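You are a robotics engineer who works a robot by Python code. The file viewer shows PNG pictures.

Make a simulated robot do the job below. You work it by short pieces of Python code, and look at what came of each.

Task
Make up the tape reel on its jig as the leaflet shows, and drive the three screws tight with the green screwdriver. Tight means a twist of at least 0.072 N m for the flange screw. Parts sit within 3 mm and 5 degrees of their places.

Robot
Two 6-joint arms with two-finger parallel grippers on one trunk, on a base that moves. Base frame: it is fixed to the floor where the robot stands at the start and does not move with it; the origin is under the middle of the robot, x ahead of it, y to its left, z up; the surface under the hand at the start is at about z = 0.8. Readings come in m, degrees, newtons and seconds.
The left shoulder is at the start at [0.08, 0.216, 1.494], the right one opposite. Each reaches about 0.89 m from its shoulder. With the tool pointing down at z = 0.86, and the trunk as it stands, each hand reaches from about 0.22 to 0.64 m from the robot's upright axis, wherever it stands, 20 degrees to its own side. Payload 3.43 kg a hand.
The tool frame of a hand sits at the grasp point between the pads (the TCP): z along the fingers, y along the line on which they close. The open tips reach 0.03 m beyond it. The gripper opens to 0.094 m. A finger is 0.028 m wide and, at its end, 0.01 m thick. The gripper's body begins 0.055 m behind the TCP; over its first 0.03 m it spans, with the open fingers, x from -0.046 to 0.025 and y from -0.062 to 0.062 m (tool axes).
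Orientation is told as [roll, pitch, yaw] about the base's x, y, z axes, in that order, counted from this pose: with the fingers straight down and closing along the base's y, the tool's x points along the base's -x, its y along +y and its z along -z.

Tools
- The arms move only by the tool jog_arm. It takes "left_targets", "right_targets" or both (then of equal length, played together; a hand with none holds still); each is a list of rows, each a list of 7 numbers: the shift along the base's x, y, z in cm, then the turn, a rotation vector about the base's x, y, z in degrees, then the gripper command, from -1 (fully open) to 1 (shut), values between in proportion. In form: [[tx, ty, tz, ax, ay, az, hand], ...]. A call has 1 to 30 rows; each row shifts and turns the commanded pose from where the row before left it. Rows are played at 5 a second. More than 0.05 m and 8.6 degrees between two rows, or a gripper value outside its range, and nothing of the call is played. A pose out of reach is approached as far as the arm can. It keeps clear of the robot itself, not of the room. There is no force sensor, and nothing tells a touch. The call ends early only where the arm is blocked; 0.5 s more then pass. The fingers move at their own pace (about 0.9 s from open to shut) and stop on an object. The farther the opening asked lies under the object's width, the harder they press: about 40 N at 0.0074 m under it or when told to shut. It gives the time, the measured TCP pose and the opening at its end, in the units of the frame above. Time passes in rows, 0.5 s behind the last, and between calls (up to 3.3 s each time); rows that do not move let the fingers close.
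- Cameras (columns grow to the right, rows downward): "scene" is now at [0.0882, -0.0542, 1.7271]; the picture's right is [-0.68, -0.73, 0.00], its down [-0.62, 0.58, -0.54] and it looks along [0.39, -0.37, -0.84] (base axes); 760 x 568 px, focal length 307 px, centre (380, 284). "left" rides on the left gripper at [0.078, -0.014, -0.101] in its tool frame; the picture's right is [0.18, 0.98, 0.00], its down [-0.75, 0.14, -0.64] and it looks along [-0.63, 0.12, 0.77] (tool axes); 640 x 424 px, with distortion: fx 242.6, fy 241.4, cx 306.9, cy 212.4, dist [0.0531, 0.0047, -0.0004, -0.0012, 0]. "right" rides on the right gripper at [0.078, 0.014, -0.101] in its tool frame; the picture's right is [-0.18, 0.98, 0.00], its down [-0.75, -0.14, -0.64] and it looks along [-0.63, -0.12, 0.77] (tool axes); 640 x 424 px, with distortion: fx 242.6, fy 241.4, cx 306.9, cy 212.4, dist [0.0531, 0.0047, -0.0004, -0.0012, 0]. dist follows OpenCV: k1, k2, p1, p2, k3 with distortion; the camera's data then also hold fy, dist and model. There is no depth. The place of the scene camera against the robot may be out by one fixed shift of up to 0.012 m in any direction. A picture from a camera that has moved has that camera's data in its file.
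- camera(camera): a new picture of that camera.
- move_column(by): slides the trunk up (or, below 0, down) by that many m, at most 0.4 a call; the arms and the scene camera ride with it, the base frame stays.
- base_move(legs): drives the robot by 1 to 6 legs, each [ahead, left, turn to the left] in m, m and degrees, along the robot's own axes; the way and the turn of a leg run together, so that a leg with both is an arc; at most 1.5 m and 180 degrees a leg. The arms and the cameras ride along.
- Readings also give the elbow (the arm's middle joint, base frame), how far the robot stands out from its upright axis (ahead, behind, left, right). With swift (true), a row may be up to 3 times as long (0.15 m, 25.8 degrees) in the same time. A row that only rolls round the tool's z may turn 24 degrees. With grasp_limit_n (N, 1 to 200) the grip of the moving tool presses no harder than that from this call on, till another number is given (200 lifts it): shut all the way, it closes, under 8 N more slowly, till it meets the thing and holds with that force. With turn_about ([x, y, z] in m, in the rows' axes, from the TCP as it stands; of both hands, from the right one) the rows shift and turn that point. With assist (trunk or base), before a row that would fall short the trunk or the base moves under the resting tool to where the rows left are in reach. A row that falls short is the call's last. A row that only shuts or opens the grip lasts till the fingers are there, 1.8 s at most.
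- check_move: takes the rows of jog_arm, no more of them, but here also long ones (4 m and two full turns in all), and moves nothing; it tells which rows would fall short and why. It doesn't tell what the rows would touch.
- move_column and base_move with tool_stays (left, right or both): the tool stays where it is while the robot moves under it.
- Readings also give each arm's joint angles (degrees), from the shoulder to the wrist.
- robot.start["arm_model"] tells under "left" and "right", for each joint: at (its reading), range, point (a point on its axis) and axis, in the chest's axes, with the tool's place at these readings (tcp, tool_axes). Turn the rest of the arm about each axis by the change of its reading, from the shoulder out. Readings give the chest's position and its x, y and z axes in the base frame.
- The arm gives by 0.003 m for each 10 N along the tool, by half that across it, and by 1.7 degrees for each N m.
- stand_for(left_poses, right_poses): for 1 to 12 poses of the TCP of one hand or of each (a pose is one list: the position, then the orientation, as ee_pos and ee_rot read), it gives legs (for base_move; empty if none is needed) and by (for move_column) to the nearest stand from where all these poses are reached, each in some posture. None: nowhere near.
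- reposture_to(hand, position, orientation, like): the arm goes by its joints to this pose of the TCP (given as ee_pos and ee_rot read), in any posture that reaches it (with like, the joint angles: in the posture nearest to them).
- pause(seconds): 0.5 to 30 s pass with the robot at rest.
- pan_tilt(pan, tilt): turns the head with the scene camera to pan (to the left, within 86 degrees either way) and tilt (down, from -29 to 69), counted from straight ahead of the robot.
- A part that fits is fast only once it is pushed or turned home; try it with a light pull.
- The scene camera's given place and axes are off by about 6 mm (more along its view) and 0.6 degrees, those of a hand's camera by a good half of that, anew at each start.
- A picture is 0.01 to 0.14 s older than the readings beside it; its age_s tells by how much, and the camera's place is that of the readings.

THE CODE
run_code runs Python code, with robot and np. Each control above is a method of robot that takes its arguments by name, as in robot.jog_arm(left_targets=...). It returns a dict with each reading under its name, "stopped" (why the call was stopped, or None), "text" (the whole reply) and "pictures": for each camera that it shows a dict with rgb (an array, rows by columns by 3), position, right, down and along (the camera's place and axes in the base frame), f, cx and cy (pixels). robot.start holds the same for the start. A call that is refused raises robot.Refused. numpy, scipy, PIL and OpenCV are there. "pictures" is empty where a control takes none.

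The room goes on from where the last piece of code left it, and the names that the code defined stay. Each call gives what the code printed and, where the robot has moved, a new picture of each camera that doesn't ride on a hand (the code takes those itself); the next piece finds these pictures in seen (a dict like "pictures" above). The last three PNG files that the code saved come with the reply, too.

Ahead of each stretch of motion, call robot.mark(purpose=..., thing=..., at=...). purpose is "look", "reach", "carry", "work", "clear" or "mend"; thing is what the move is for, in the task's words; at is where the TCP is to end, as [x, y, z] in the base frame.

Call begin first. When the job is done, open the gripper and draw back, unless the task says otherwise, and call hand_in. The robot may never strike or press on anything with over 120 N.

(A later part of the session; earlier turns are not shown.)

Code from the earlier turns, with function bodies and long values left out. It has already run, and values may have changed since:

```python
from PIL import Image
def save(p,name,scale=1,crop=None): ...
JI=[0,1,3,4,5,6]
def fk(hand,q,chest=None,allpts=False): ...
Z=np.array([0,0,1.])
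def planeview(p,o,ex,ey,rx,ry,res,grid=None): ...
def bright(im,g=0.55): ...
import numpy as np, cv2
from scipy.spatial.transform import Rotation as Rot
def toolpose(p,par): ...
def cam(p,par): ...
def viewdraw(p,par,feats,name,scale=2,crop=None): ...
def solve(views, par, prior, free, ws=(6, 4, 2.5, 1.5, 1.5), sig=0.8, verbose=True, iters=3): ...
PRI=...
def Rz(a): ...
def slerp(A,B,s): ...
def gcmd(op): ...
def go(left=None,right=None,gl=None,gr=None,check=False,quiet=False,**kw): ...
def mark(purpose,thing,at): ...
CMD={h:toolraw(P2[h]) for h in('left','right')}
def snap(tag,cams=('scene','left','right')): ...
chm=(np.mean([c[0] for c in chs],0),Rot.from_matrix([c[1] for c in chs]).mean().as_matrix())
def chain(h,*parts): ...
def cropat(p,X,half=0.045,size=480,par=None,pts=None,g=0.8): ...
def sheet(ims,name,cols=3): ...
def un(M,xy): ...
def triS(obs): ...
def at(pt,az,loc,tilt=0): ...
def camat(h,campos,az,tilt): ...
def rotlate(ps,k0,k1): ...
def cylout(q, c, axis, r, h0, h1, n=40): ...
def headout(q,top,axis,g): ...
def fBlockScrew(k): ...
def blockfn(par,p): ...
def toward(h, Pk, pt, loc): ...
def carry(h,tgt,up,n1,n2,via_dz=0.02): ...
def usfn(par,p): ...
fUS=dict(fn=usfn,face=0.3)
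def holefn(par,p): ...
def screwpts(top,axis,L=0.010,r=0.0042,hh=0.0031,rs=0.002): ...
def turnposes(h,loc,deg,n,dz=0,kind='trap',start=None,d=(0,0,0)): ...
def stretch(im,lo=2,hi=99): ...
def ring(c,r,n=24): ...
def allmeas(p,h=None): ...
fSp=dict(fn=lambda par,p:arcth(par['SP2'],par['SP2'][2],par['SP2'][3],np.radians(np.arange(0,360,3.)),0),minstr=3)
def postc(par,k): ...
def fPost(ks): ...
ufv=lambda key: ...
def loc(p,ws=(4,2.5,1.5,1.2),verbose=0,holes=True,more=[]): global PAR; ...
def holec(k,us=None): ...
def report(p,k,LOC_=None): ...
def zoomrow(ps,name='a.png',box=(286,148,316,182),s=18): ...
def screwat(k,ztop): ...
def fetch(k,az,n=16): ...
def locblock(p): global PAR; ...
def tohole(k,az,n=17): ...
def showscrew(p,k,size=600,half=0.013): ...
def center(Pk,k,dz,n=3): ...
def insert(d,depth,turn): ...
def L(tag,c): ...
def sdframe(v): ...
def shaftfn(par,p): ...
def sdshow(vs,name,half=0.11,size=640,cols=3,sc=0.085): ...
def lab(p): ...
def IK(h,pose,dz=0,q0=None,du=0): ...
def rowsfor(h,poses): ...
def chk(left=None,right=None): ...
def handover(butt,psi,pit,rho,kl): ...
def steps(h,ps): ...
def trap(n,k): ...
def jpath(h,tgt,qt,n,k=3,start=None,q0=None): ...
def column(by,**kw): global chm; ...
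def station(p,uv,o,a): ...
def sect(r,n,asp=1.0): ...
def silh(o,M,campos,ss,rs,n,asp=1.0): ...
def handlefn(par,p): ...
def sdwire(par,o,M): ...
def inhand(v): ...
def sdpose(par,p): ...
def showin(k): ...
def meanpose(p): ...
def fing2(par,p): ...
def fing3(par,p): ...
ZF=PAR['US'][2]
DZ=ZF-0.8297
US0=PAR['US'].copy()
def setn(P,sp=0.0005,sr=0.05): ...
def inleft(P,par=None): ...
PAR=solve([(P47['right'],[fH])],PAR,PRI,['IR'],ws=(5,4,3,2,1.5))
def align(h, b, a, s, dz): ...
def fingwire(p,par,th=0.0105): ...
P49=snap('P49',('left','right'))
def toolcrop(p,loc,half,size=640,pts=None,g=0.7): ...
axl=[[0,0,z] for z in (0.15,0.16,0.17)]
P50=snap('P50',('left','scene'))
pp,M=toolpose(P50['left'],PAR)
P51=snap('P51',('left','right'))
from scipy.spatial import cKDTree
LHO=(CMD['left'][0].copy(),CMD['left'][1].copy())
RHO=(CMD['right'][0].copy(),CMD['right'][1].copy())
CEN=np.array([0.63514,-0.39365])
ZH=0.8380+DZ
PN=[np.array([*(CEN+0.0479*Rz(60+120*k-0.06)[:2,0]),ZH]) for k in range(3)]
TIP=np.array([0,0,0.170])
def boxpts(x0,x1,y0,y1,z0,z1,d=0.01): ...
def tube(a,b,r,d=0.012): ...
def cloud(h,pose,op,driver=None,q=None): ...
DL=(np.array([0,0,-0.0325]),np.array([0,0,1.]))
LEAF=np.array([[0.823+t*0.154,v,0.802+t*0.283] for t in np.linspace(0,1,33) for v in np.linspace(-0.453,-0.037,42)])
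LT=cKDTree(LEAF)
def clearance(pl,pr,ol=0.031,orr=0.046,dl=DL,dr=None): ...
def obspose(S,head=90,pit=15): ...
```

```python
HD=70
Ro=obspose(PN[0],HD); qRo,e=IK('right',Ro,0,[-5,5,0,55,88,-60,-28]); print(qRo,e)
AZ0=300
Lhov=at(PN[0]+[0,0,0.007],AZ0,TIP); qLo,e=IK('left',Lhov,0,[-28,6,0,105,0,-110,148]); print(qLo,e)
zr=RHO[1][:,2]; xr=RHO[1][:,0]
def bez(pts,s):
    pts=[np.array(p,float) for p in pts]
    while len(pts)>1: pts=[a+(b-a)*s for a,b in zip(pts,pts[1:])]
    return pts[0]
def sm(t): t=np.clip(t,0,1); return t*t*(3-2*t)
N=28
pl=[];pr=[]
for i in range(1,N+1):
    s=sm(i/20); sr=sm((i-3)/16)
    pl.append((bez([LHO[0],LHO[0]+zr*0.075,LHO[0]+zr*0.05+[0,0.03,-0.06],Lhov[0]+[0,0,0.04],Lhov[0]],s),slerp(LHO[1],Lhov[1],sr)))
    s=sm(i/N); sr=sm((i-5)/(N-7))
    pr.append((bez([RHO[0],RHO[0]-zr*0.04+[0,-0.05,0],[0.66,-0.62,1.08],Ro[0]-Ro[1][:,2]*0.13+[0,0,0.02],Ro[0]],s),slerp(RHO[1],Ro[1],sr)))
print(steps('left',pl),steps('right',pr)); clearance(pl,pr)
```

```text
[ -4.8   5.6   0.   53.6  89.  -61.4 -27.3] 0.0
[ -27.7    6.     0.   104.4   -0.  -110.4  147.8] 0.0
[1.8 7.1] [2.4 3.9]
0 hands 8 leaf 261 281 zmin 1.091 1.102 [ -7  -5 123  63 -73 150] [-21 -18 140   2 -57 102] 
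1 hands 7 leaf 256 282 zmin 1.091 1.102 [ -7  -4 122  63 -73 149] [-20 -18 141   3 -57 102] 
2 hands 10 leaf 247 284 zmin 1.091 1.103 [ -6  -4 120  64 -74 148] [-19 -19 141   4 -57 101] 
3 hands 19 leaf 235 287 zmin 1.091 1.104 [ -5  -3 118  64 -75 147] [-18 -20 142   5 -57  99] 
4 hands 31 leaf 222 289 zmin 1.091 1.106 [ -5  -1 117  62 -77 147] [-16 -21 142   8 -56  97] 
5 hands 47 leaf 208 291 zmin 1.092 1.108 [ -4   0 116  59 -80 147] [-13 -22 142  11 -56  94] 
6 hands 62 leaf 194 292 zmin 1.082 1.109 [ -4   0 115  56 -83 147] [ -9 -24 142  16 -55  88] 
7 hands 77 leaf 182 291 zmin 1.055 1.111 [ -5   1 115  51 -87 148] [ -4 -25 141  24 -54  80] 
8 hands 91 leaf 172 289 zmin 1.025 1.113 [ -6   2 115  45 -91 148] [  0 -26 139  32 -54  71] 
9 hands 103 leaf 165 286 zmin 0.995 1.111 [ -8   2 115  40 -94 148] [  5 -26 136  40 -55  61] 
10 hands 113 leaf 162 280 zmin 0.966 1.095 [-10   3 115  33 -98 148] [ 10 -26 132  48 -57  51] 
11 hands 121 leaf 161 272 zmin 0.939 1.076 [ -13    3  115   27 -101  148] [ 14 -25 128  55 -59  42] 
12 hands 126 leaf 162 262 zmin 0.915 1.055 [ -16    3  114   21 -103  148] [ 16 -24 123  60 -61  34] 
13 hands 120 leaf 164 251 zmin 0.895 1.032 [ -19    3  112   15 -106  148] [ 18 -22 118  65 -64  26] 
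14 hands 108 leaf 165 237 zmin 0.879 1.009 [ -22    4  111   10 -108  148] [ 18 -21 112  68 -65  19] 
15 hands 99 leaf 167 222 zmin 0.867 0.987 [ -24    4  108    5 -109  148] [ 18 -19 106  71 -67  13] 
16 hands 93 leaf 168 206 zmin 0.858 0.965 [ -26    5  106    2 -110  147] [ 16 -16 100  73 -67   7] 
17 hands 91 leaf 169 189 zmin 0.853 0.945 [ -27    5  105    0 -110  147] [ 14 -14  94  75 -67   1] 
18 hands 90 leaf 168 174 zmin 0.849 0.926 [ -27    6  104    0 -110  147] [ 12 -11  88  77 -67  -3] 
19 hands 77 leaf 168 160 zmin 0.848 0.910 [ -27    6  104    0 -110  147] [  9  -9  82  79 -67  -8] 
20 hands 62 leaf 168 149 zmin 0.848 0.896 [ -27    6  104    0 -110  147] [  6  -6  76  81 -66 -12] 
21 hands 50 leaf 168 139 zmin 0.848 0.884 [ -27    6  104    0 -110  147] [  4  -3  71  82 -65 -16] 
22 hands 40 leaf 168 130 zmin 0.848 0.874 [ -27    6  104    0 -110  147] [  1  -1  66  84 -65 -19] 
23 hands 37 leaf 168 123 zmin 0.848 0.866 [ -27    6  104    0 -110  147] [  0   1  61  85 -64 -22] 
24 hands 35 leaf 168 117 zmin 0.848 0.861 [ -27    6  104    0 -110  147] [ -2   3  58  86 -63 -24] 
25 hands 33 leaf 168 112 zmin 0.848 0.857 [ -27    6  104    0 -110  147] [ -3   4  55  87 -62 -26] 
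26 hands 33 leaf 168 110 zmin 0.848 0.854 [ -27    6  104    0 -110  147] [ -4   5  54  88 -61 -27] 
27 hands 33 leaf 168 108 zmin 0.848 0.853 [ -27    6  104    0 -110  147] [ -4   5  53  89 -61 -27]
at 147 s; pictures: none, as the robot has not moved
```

```python
txt=chk(pl,pr); print(txt)
if 'every row' in txt:
    mark('carry','green screwdriver',Lhov[0])
    r=go(pl,pr)
    P52=snap('P52')
    setn(P52)
    save(P52['right'],'a.png',2); save(P52['left'],'b.png',2)
    sheet([cropat(P52['right'],PN[0]+[0,0,0.003],0.016,800,g=0.9)[0],cropat(P52['left'],PN[0]+[0,0,0.003],0.016,800,g=0.9)[0]],'c.png',2)
```

```text
every row is in reach
left t 152.4 read-cmd mm [ 1.8 -0.6  1.9] deg [ 0.19 -0.12  0.3 ] open 0.0307 q [-27.9, 6.2, 0.0, 104.9, -0.3, -111.0, 148.2]
right t 152.4 read-cmd mm [ 0.7  0.  -0.7] deg [-0.13 -0.06 -0.1 ] open 0.0462 q [-4.9, 5.1, 0.0, 54.6, 88.8, -61.1, -26.9]
at 152 s; pictures: scene, a.png, b.png, c.png
```

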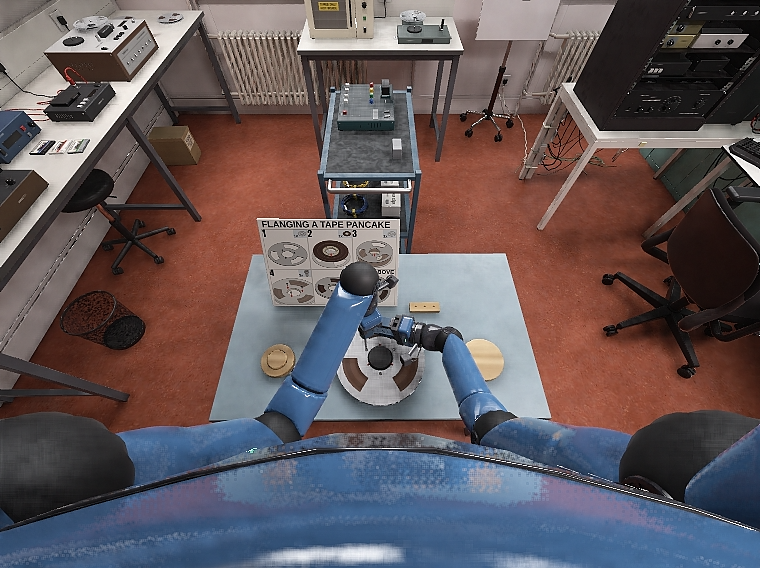

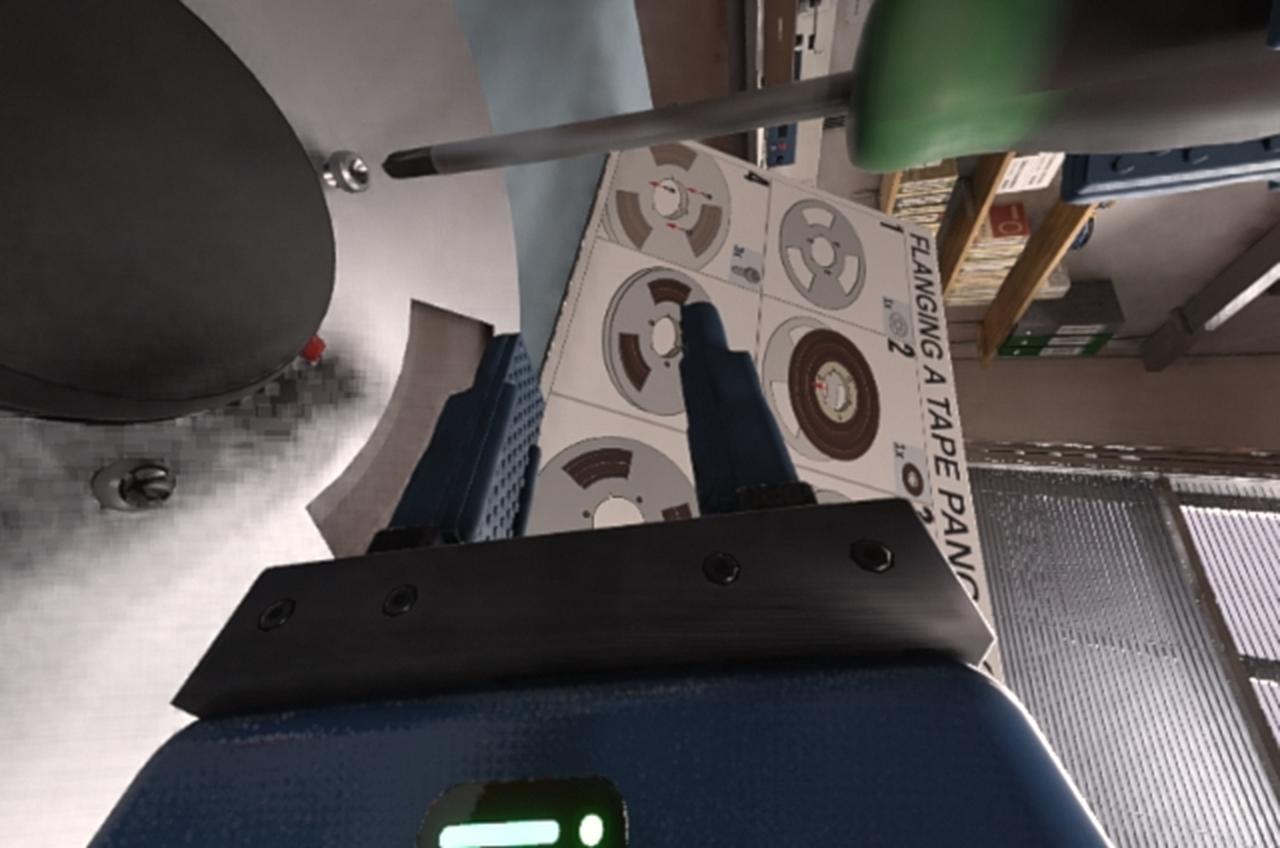

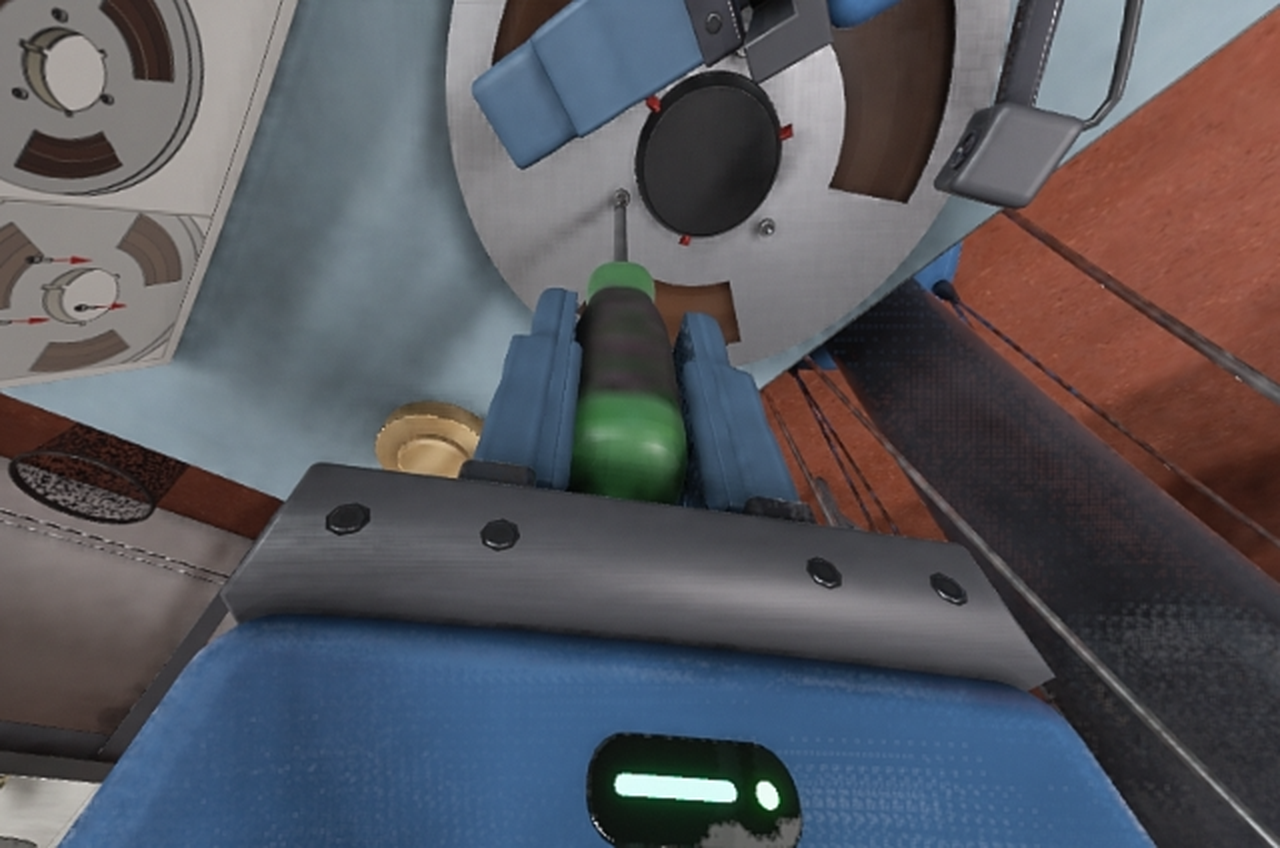

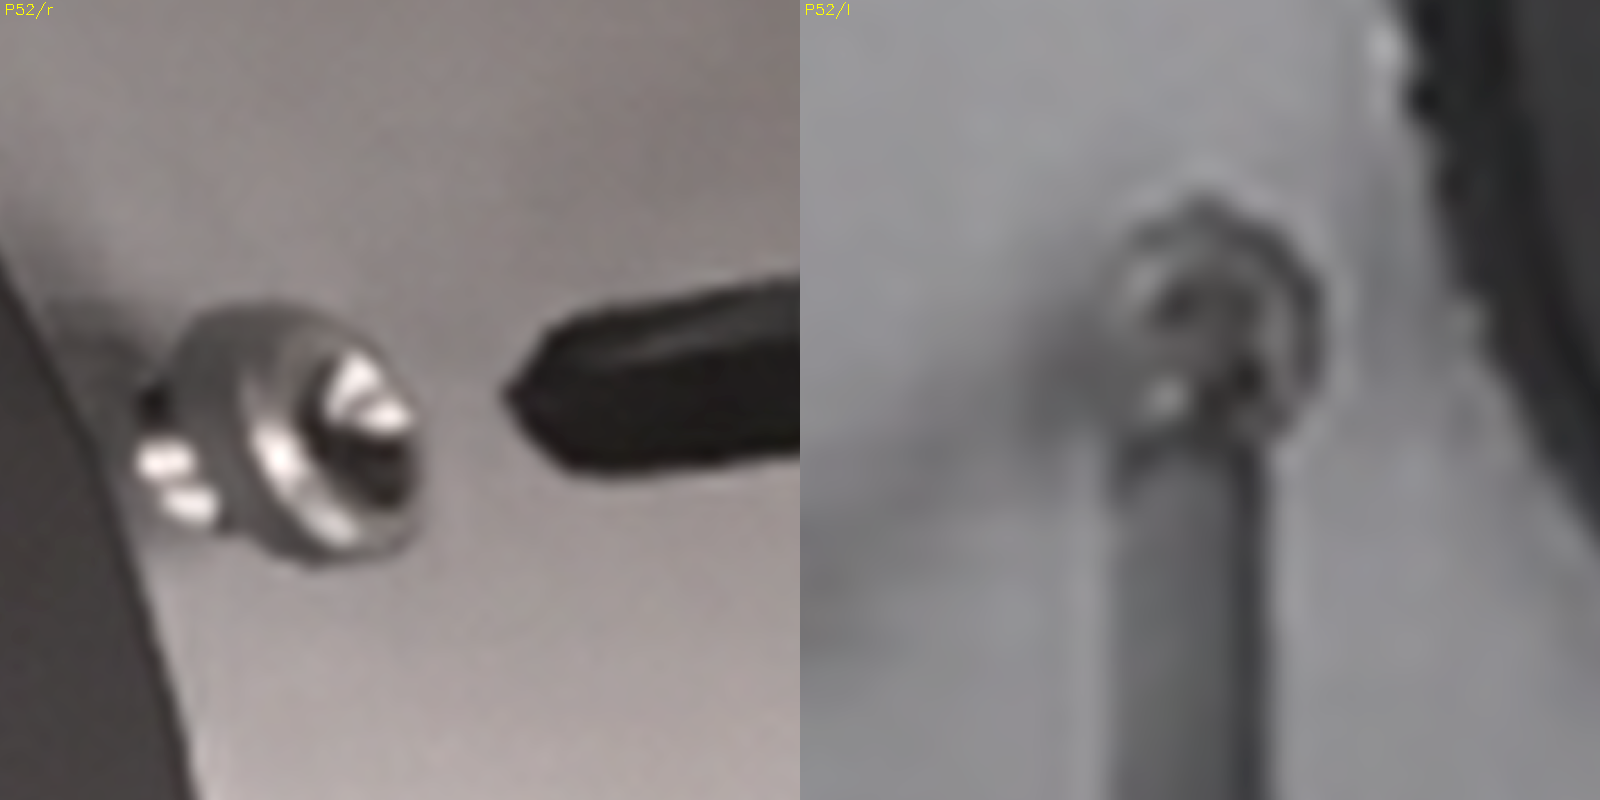

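```python
PAR['US']=US0.copy()
def loc2(P,verbose=False):
    global PAR
    setn(P,0.0008,0.06); hs=[h for h in('left','right') if h in P]
    PRI['US']=(US0.copy(),[.0003,.0003,1e-5,.004,1e-5,1e-5])
    PAR=solve([(P[h],[fUS,fSp]) for h in hs],PAR,PRI,['n_%s_%s'%(P[h]['tag'],h) for h in hs]+['US'],ws=(3,2,1.5,1.2),verbose=verbose)
    for h in hs:
        pp,M=toolpose(P[h],PAR); c=P[h]['cmd'][h]
        print(P[h]['tag'],h,'vision-cmd',np.round((pp-c[0])*1000,2),'deg',np.round(np.degrees(Rot.from_matrix(M@c[1].T).as_rotvec()),2))
loc2(P52,True)
viewdraw(P52['right'],PAR,[fUS,fSp],'a.png',scale=4,crop=(0,0,330,330)); viewdraw(P52['left'],PAR,[fUS,fSp],'b.png',scale=4,crop=(200,0,530,220))
def sideview(p,S,half=0.012,z0=-0.014,z1=0.02,res=0.00004,pts=None,g=0.8):
    q=cam(p,PAR); d=np.array(S)-q['position']; d[2]=0; d/=np.linalg.norm(d); ex=np.array([d[1],-d[0],0])
    im=bright(planeview(q,S,ex,[0,0,-1],(-half,half),(-z1,-z0),res),g); im=np.ascontiguousarray(im)
    if pts is not None:
        R_=np.asarray(pts)-q['position']; t=((np.array(S)-q['position'])@d)/(R_@d); Y=q['position']+R_*t[:,None]-S
        for a,b in zip((Y@ex+half)/res,(z1-Y[:,2])/res): cv2.circle(im,(int(round(a)),int(round(b))),1,(0,255,0),-1)
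    for mm in range(int(np.ceil(z0*1000)),int(z1*1000)+1):
        y=int(round((z1-mm/1000)/res)); cv2.line(im,(0,y),(10 if mm%5==0 else 4,y),(255,255,0),1)
        if mm%5==0: cv2.putText(im,str(mm),(12,y+4),0,0.4,(255,255,0),1)
    cv2.putText(im,p['tag'],(40,14),0,0.5,(255,255,0),1)
    return im
pp,M=toolpose(P52['left'],PAR); tip=pp+M@TIP; print('tip-screw',np.round((tip-PN[0])*1000,2))
pts=np.vstack([screwpts(PN[0],Z,0.005,rs=0.0022),tip+np.outer(np.arange(0,0.02,0.002),-M[:,2])])
sheet([sideview(P52['right'],PN[0],pts=pts),sideview(P52['right'],PN[0])],'c.png',2)
```

```text
P52/l:200,0.15 P52/r:112,0.11
US [635.17, -393.61, 832.78, -0.87, -0.0, -0.0] +- [0.13, 0.14, 0.01, 1.55, 0.01, 0.01]
P52 left vision-cmd [ 0.44 -0.52  1.75] deg [ 0.19 -0.16  0.28]
P52 right vision-cmd [-0.5  -0.26 -1.03] deg [-0.12 -0.14 -0.08]
tip-screw [0.9  0.06 8.76]
at 152 s; pictures: a.png, b.png, c.png
```

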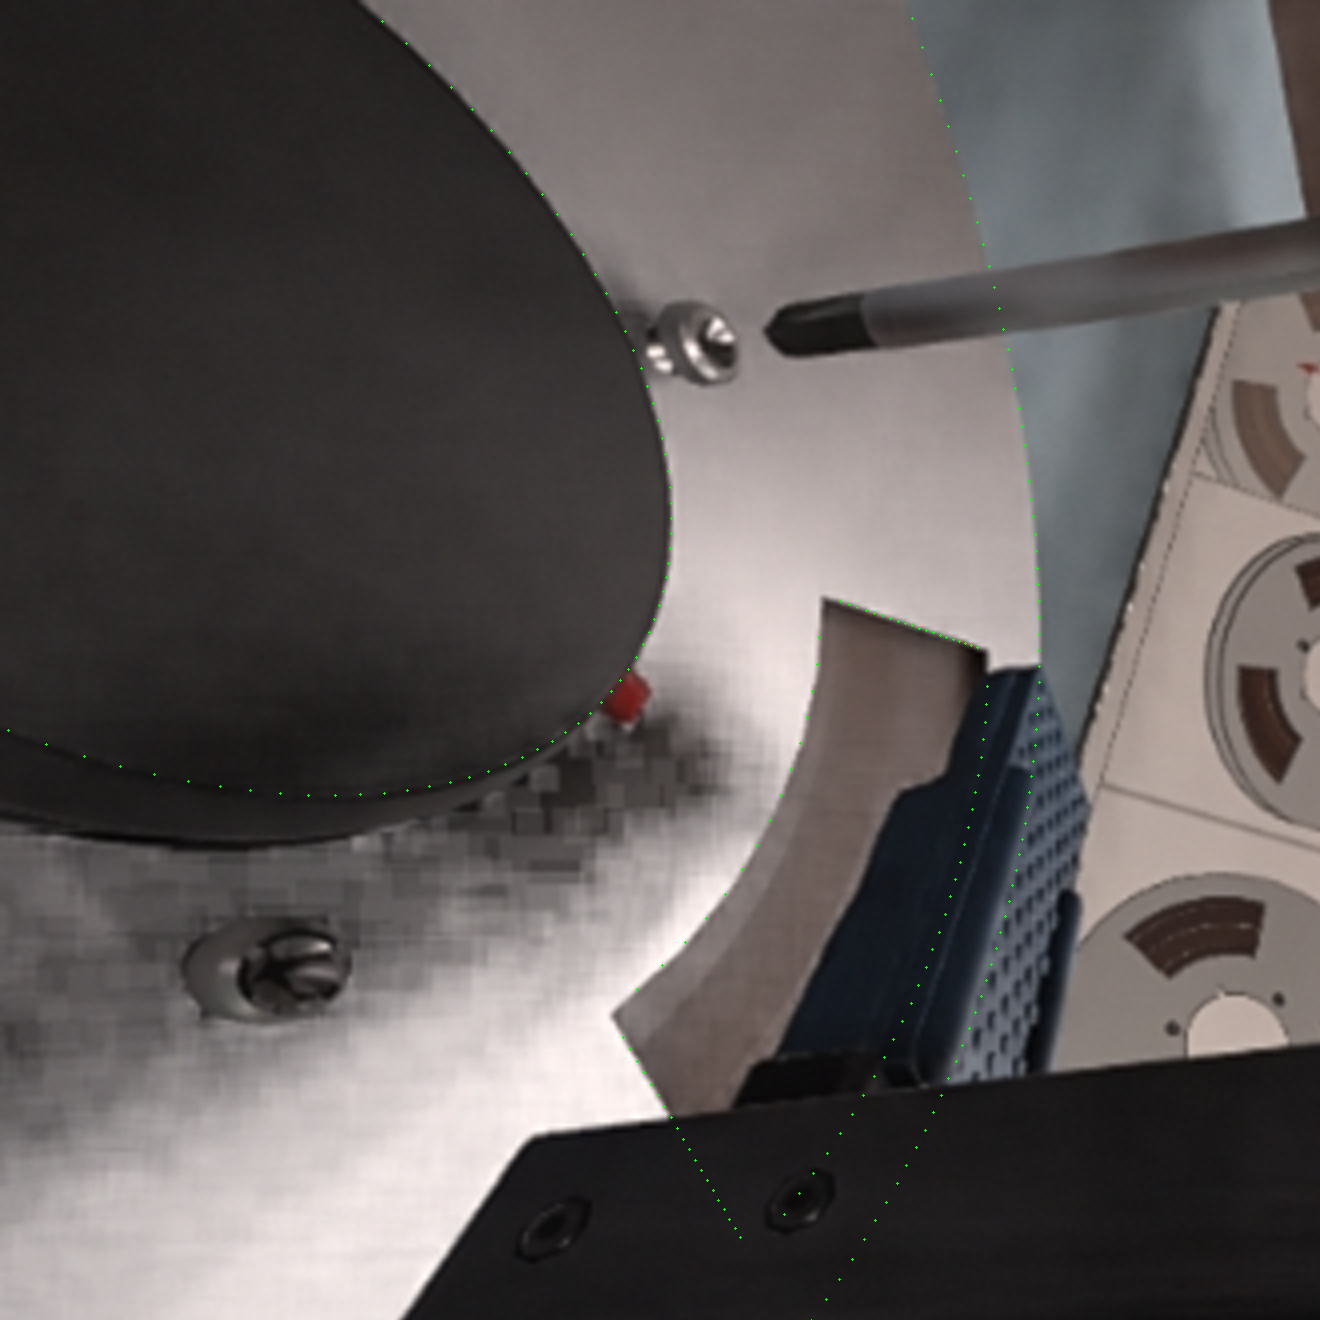

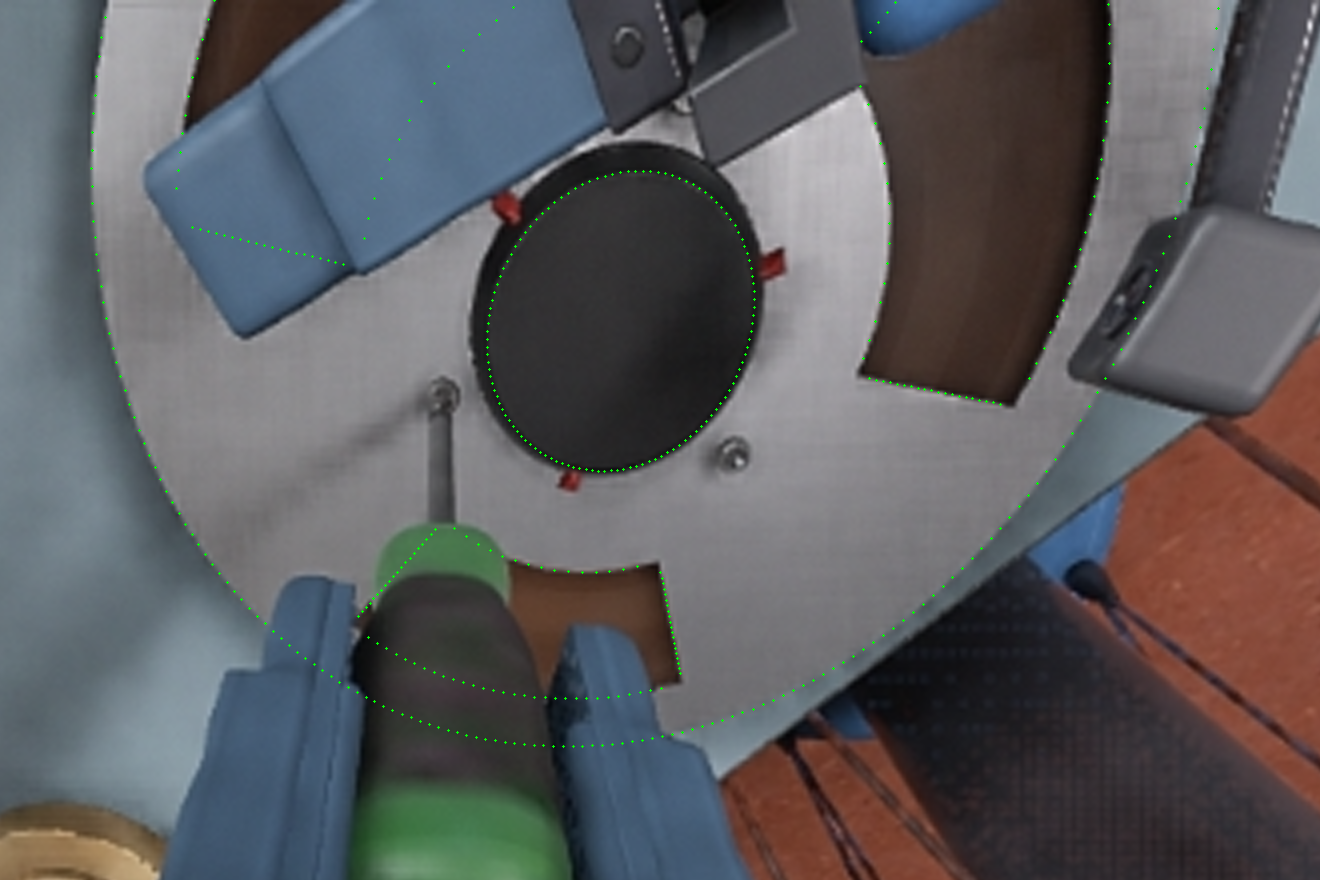

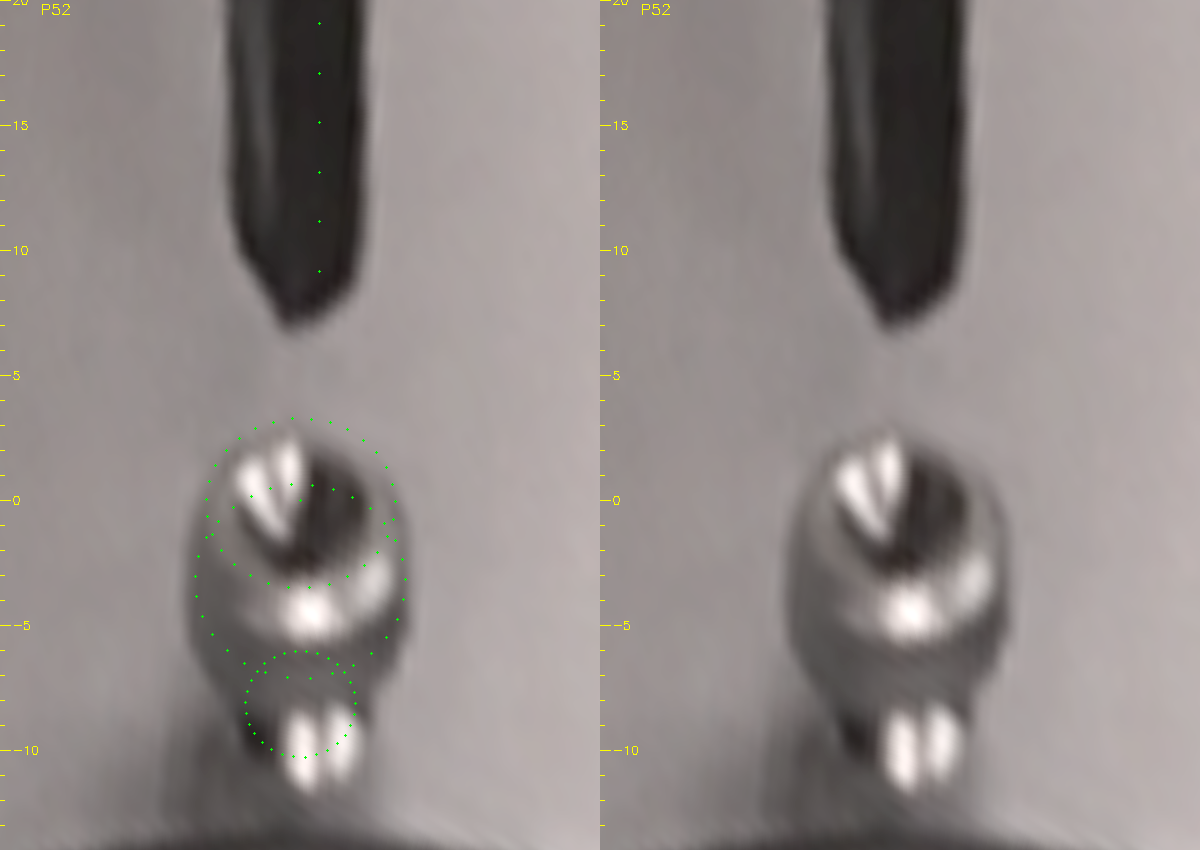

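```python
TIP=np.array([-0.0011,-0.0002,0.1732])
ps=chain('left',([-0.0005,-0.0011,-0.004],3,'in'),([0,0,-0.0046],4,'out'))
mark('work','screw',ps[-1][0])
r=go(left=ps)
P53=snap('P53',('left','right'))
def look(P,k,ref=None):
    loc2(P); pp,M=toolpose(P['left'],PAR); tip=pp+M@TIP; print('tip-screw',np.round((tip-PN[k])*1000,2),'cmd tip',np.round((P['left']['cmd']['left'][0]+P['left']['cmd']['left'][1]@TIP-PN[k])*1000,2))
look(P53,0)
def topscrew(p,S,half=0.006,res=0.00002): return np.ascontiguousarray(bright(planeview(cam(p,PAR),S,[0,-1,0],[-1,0,0],(-half,half),(-half,half),res),0.8))[:600,:600]
sheet([sideview(P52['right'],PN[0],z1=0.028,res=0.00005),sideview(P53['right'],PN[0],z1=0.028,res=0.00005)],'a.png',2)
sheet([topscrew(P52['right'],PN[0]-[0,0,0.0005]),topscrew(P52['right'],PN[2]-[0,0,0.0005]),cropat(P53['left'],PN[0],0.012,600,g=0.9)[0]],'b.png',3)
```

```text
left t 154.1 read-cmd mm [ 1.3 -0.3  0.7] deg [ 0.41 -0.11  0.4 ] open 0.0307 q [-28.1, 5.9, 0.0, 103.6, -0.4, -109.5, 148.4]
right t 154.1 read-cmd mm [ 0.3 -0.  -0.7] deg [-0.13 -0.06 -0.1 ] open 0.0462 q [-4.9, 5.0, 0.0, 54.6, 88.8, -61.1, -26.9]
P53 left vision-cmd [ 0.25 -0.67  1.51] deg [ 0.34 -0.15  0.36]
P53 right vision-cmd [-0.85 -0.36 -1.01] deg [-0.13 -0.11 -0.07]
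tip-screw [-0.2   0.31 -3.28] cmd tip [-0.88 -0.05 -4.8 ]
at 154 s; pictures: scene, a.png, b.png
```

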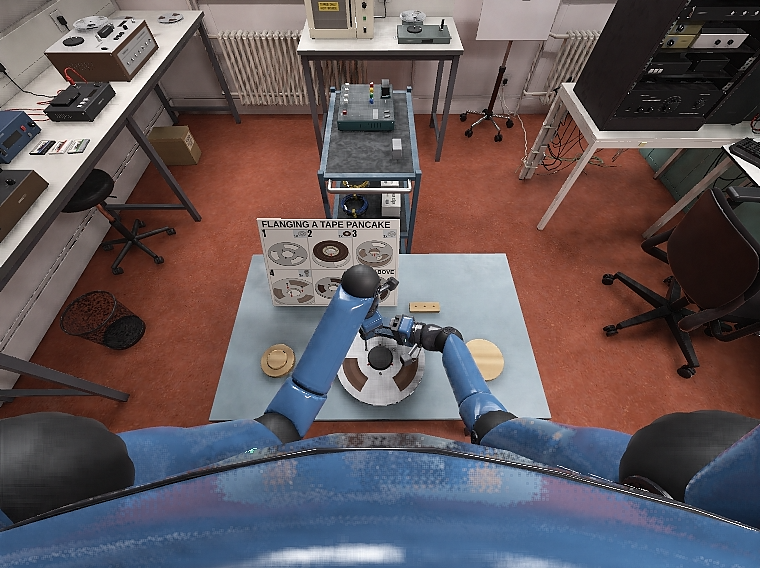

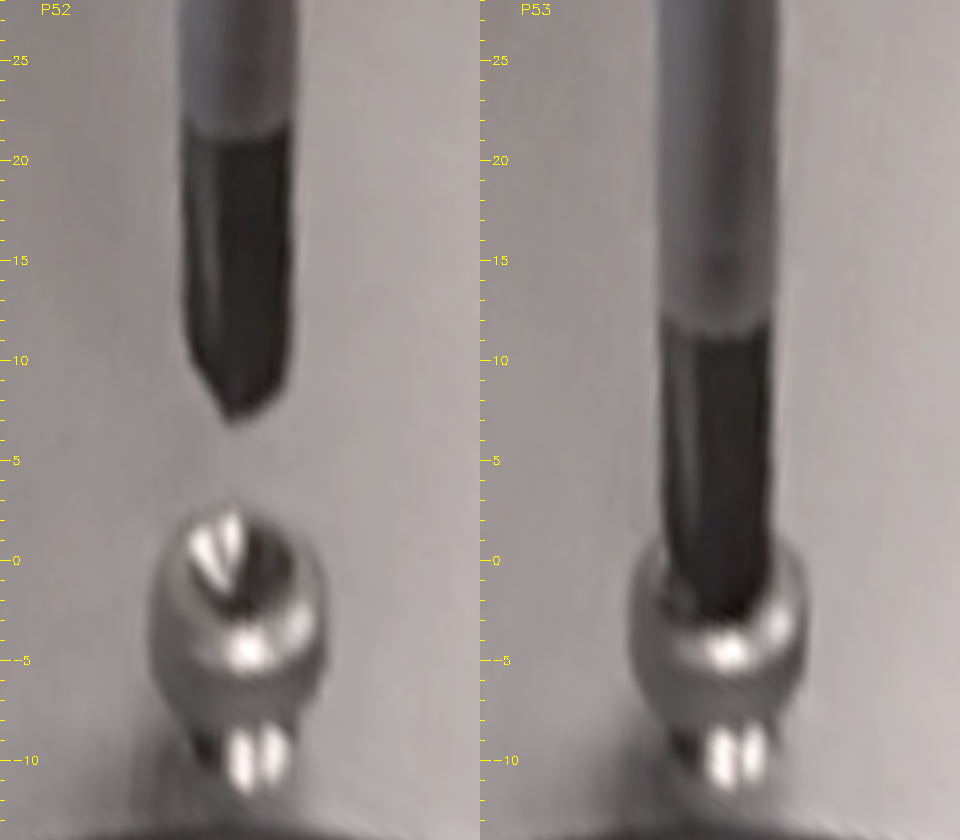

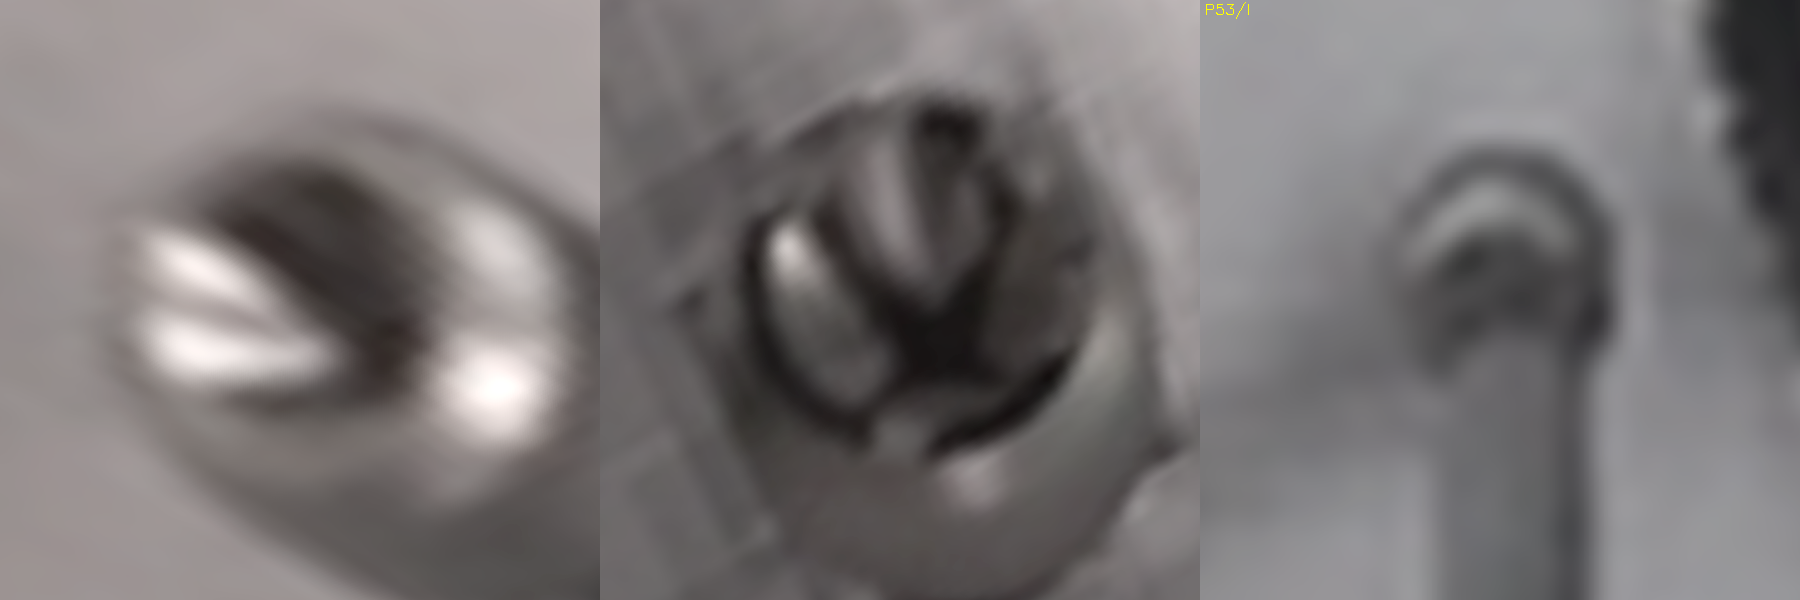

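```python
def turn(deg,n,dz=0,start=None,k=2):
    p,M=start or CMD['left']; c=p+M@TIP; out=[]
    for s in trap(n,k):
        N=Rz(deg*s)@M; out.append((c+np.array([0,0,dz*s])-N@TIP,N))
    return out
def azl(): M=CMD['left'][1]; return np.degrees(np.arctan2(M[1,0],M[0,0]))%360
a=chain('left',([0,0,-0.002],2,'lin')); ps=a+turn(-90,6,0,a[-1])
try:
    r=go(left=ps); SW=False
except robot.Refused as e:
    print('refused',e); r=go(left=ps,swift=True); SW=True
P54=snap('P54',('left','right')); look(P54,0); print(azl())
sheet([sideview(P['right'],PN[0],z1=0.02,res=0.00005) for P in (P53,P54)],'a.png',2)
```

```text
left t 156.1 read-cmd mm [ 0.5 -0.6  0.8] deg [ 0.1  -0.17  0.2 ] open 0.0307 q [-28.1, 5.5, 0.0, 103.8, -0.3, -109.1, 58.4]
right t 156.1 read-cmd mm [ 0.5  0.1 -0.7] deg [-0.13 -0.06 -0.1 ] open 0.0462 q [-4.9, 5.0, 0.0, 54.7, 88.8, -61.1, -26.9]
P54 left vision-cmd [ 0.24 -0.87  1.96] deg [ 0.11 -0.24  0.24]
P54 right vision-cmd [-0.85 -0.1  -1.09] deg [-0.14 -0.13 -0.06]
tip-screw [ 0.09 -0.59 -4.84] cmd tip [-0.88 -0.05 -6.8 ]
210.0
at 156 s; pictures: scene, a.png
```

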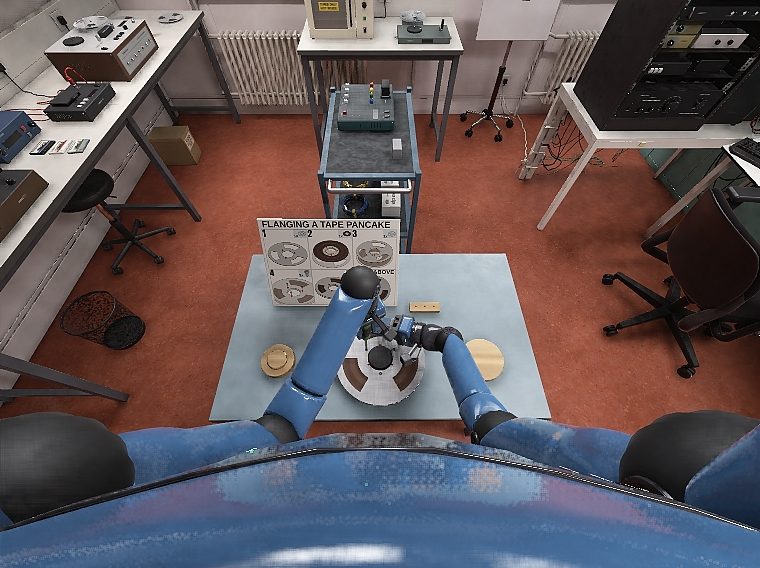

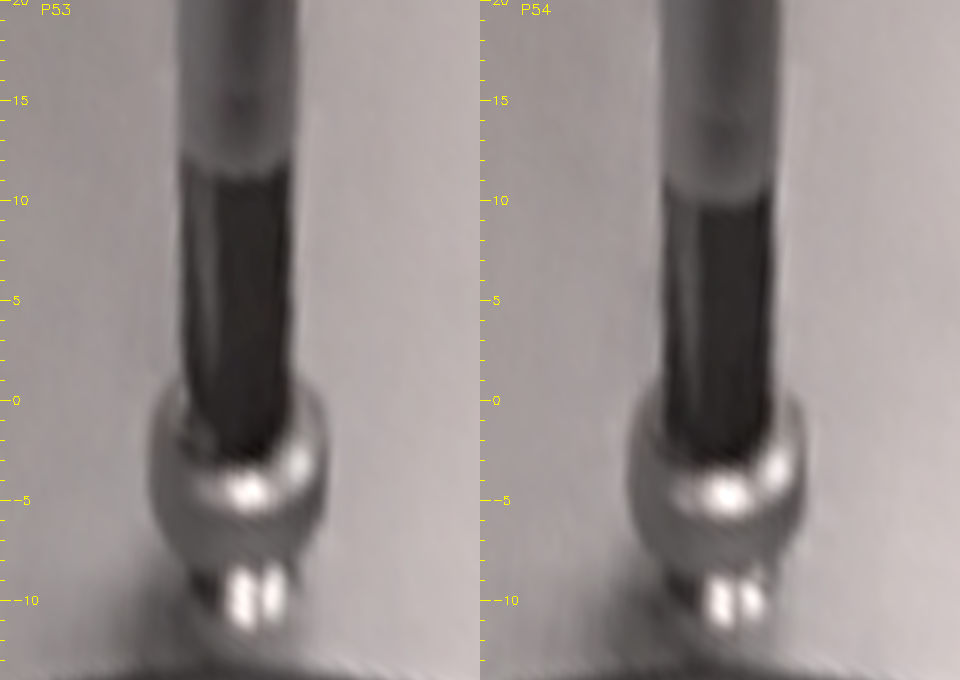

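```python
ps=turn(-180,10,-0.0016)
r=go(left=ps)
P55=snap('P55',('left','right')); look(P55,0); print(azl())
from scipy.ndimage import gaussian_filter1d, shift as ndshift
def sv(p,ref,S,res=0.00005,z0=-0.02,z1=0.02,half=0.009):
    q=dict(ref); q['rgb']=p['rgb']; q['tag']=ref['tag']; im=sideview(q,S,half=half,z0=z0,z1=z1,res=res); im[:18,36:]=0; cv2.putText(im,p['tag'],(40,14),0,0.5,(255,255,0),1); return im
def gray(p,ref,S,res=0.00005,z0=-0.02,z1=0.02,half=0.009):
    q=cam(ref,PAR); q=dict(q); q['rgb']=p['rgb']; d=np.array(S)-q['position']; d[2]=0; d/=np.linalg.norm(d); ex=np.array([d[1],-d[0],0])
    return planeview(q,S,ex,[0,0,-1],(-half,half),(-z1,-z0),res).astype(float).mean(2)
def subpk(y,i): 
    i=int(np.clip(i,1,len(y)-2)); return i+0.5*(y[i-1]-y[i+1])/(y[i-1]-2*y[i]+y[i+1]+1e-12)
def heights(p,ref,S):
    G=gray(p,ref,S); zz=lambda i:20-i*0.05
    c=gaussian_filter1d(G[:,160:200].mean(1),4); g=-np.gradient(c); i=np.argmax(g[:400]); zb=zz(subpk(g,i))
    # head: bright rim highlight just under the recess
    c2=gaussian_filter1d(G[:,165:205].mean(1),4); g2=np.gradient(c2); i2=400+np.argmax(g2[400:]*(np.arange(400,len(g2))<int((20-zb+16.5)/0.05))); j=i2+np.argmax(c2[i2:i2+40])
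    return round(zb,2),round(zz(subpk(c2,j)),2)
REF=P53['right']
for P in(P53,P54,P55): print(P['right']['tag'],heights(P['right'],REF,PN[0]))
sheet([sv(P['right'],REF,PN[0]) for P in (P53,P54,P55)],'a.png',3)
```

```text
left t 158.4 read-cmd mm [0.6 0.8 2.6] deg [0.17 0.1  0.1 ] open 0.0307 q [-27.6, 5.9, 0.0, 103.2, 0.0, -109.3, -122.3]
right t 158.4 read-cmd mm [ 0.4 -0.1 -0.6] deg [-0.13 -0.06 -0.1 ] open 0.0462 q [-4.9, 5.0, 0.0, 54.6, 88.8, -61.1, -26.9]
P55 left vision-cmd [0.48 0.03 3.13] deg [0.15 0.15 0.06]
P55 right vision-cmd [-0.94 -0.47 -0.9 ] deg [-0.13 -0.12 -0.06]
tip-screw [-0.85  0.45 -5.27] cmd tip [-0.88 -0.05 -8.4 ]
29.999999999999996
P53 (np.float64(11.16), np.float64(-4.57))
P54 (np.float64(9.71), np.float64(-4.88))
P55 (np.float64(9.49), np.float64(-5.13))
at 158 s; pictures: scene, a.png
```

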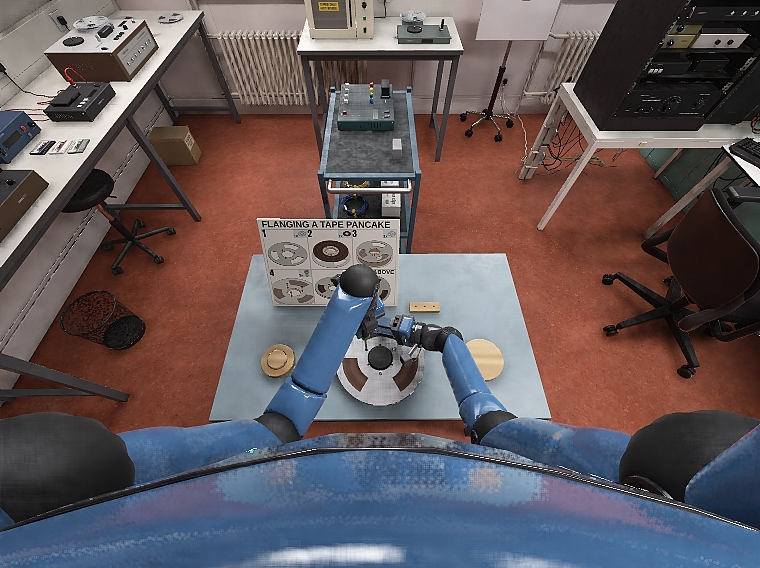

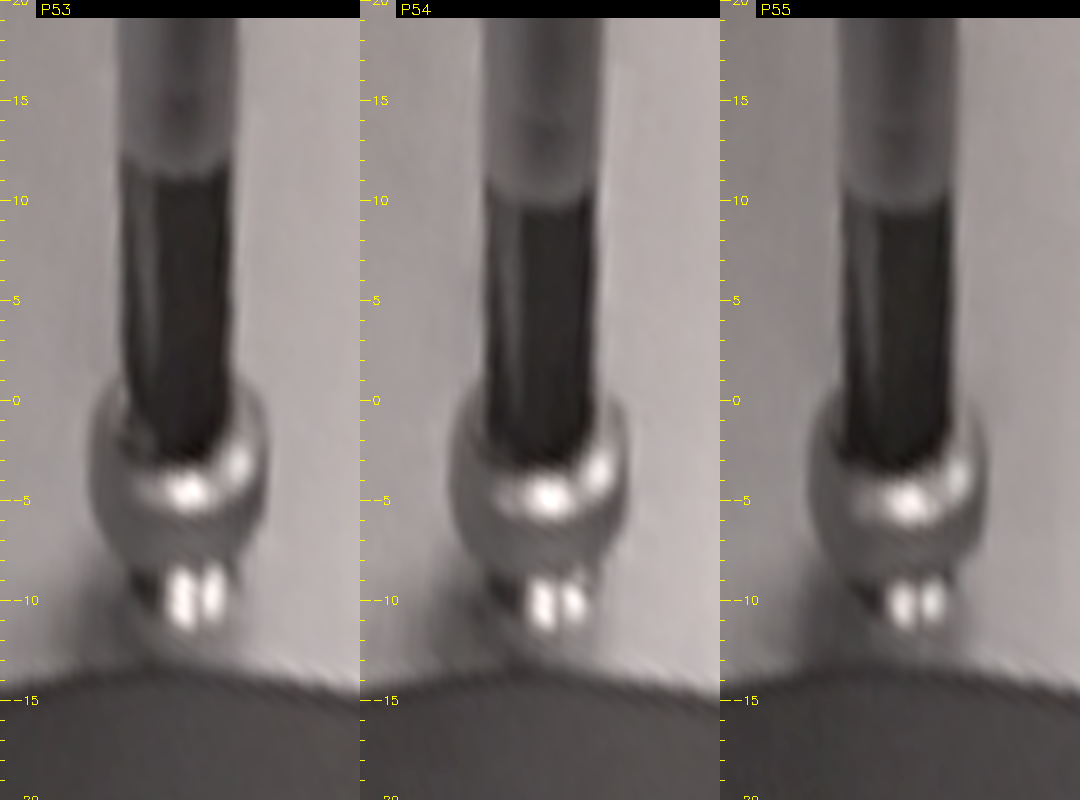

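```python
LIFT=0.0077
def back(deg=273,lift=LIFT):
    a=chain('left',([0,0,lift],3,'s')); return a+turn(deg,14,0,a[-1])
ps=back(); r=go(left=ps)
P56=snap('P56',('left','right')); look(P56,0); print(azl())
sheet([sv(P['right'],REF,PN[0]) for P in (P55,P56)]+[cv2.resize(cropat(P56['left'],PN[0],0.012,360,g=0.9)[0],(360,800))*0+np.pad(cropat(P56['left'],PN[0],0.012,360,g=0.9)[0],((0,440),(0,0),(0,0)))],'a.png',3)
```

```text
left t 162.3 read-cmd mm [-0.2 -1.2  1.7] deg [ 0.28 -0.06  0.3 ] open 0.0307 q [-28.1, 6.0, 0.0, 104.2, -0.3, -110.2, 151.3]
right t 162.3 read-cmd mm [ 0.5 -0.1 -0.7] deg [-0.13 -0.06 -0.1 ] open 0.0462 q [-4.9, 5.0, 0.0, 54.7, 88.8, -61.1, -26.8]
P56 left vision-cmd [ 0.61 -0.54  1.08] deg [ 0.27 -0.14  0.28]
P56 right vision-cmd [-0.74 -0.43 -1.06] deg [-0.12 -0.1  -0.08]
tip-screw [0.14 0.22 0.39] cmd tip [-0.88 -0.05 -0.7 ]
303.0
at 162 s; pictures: scene, a.png
```

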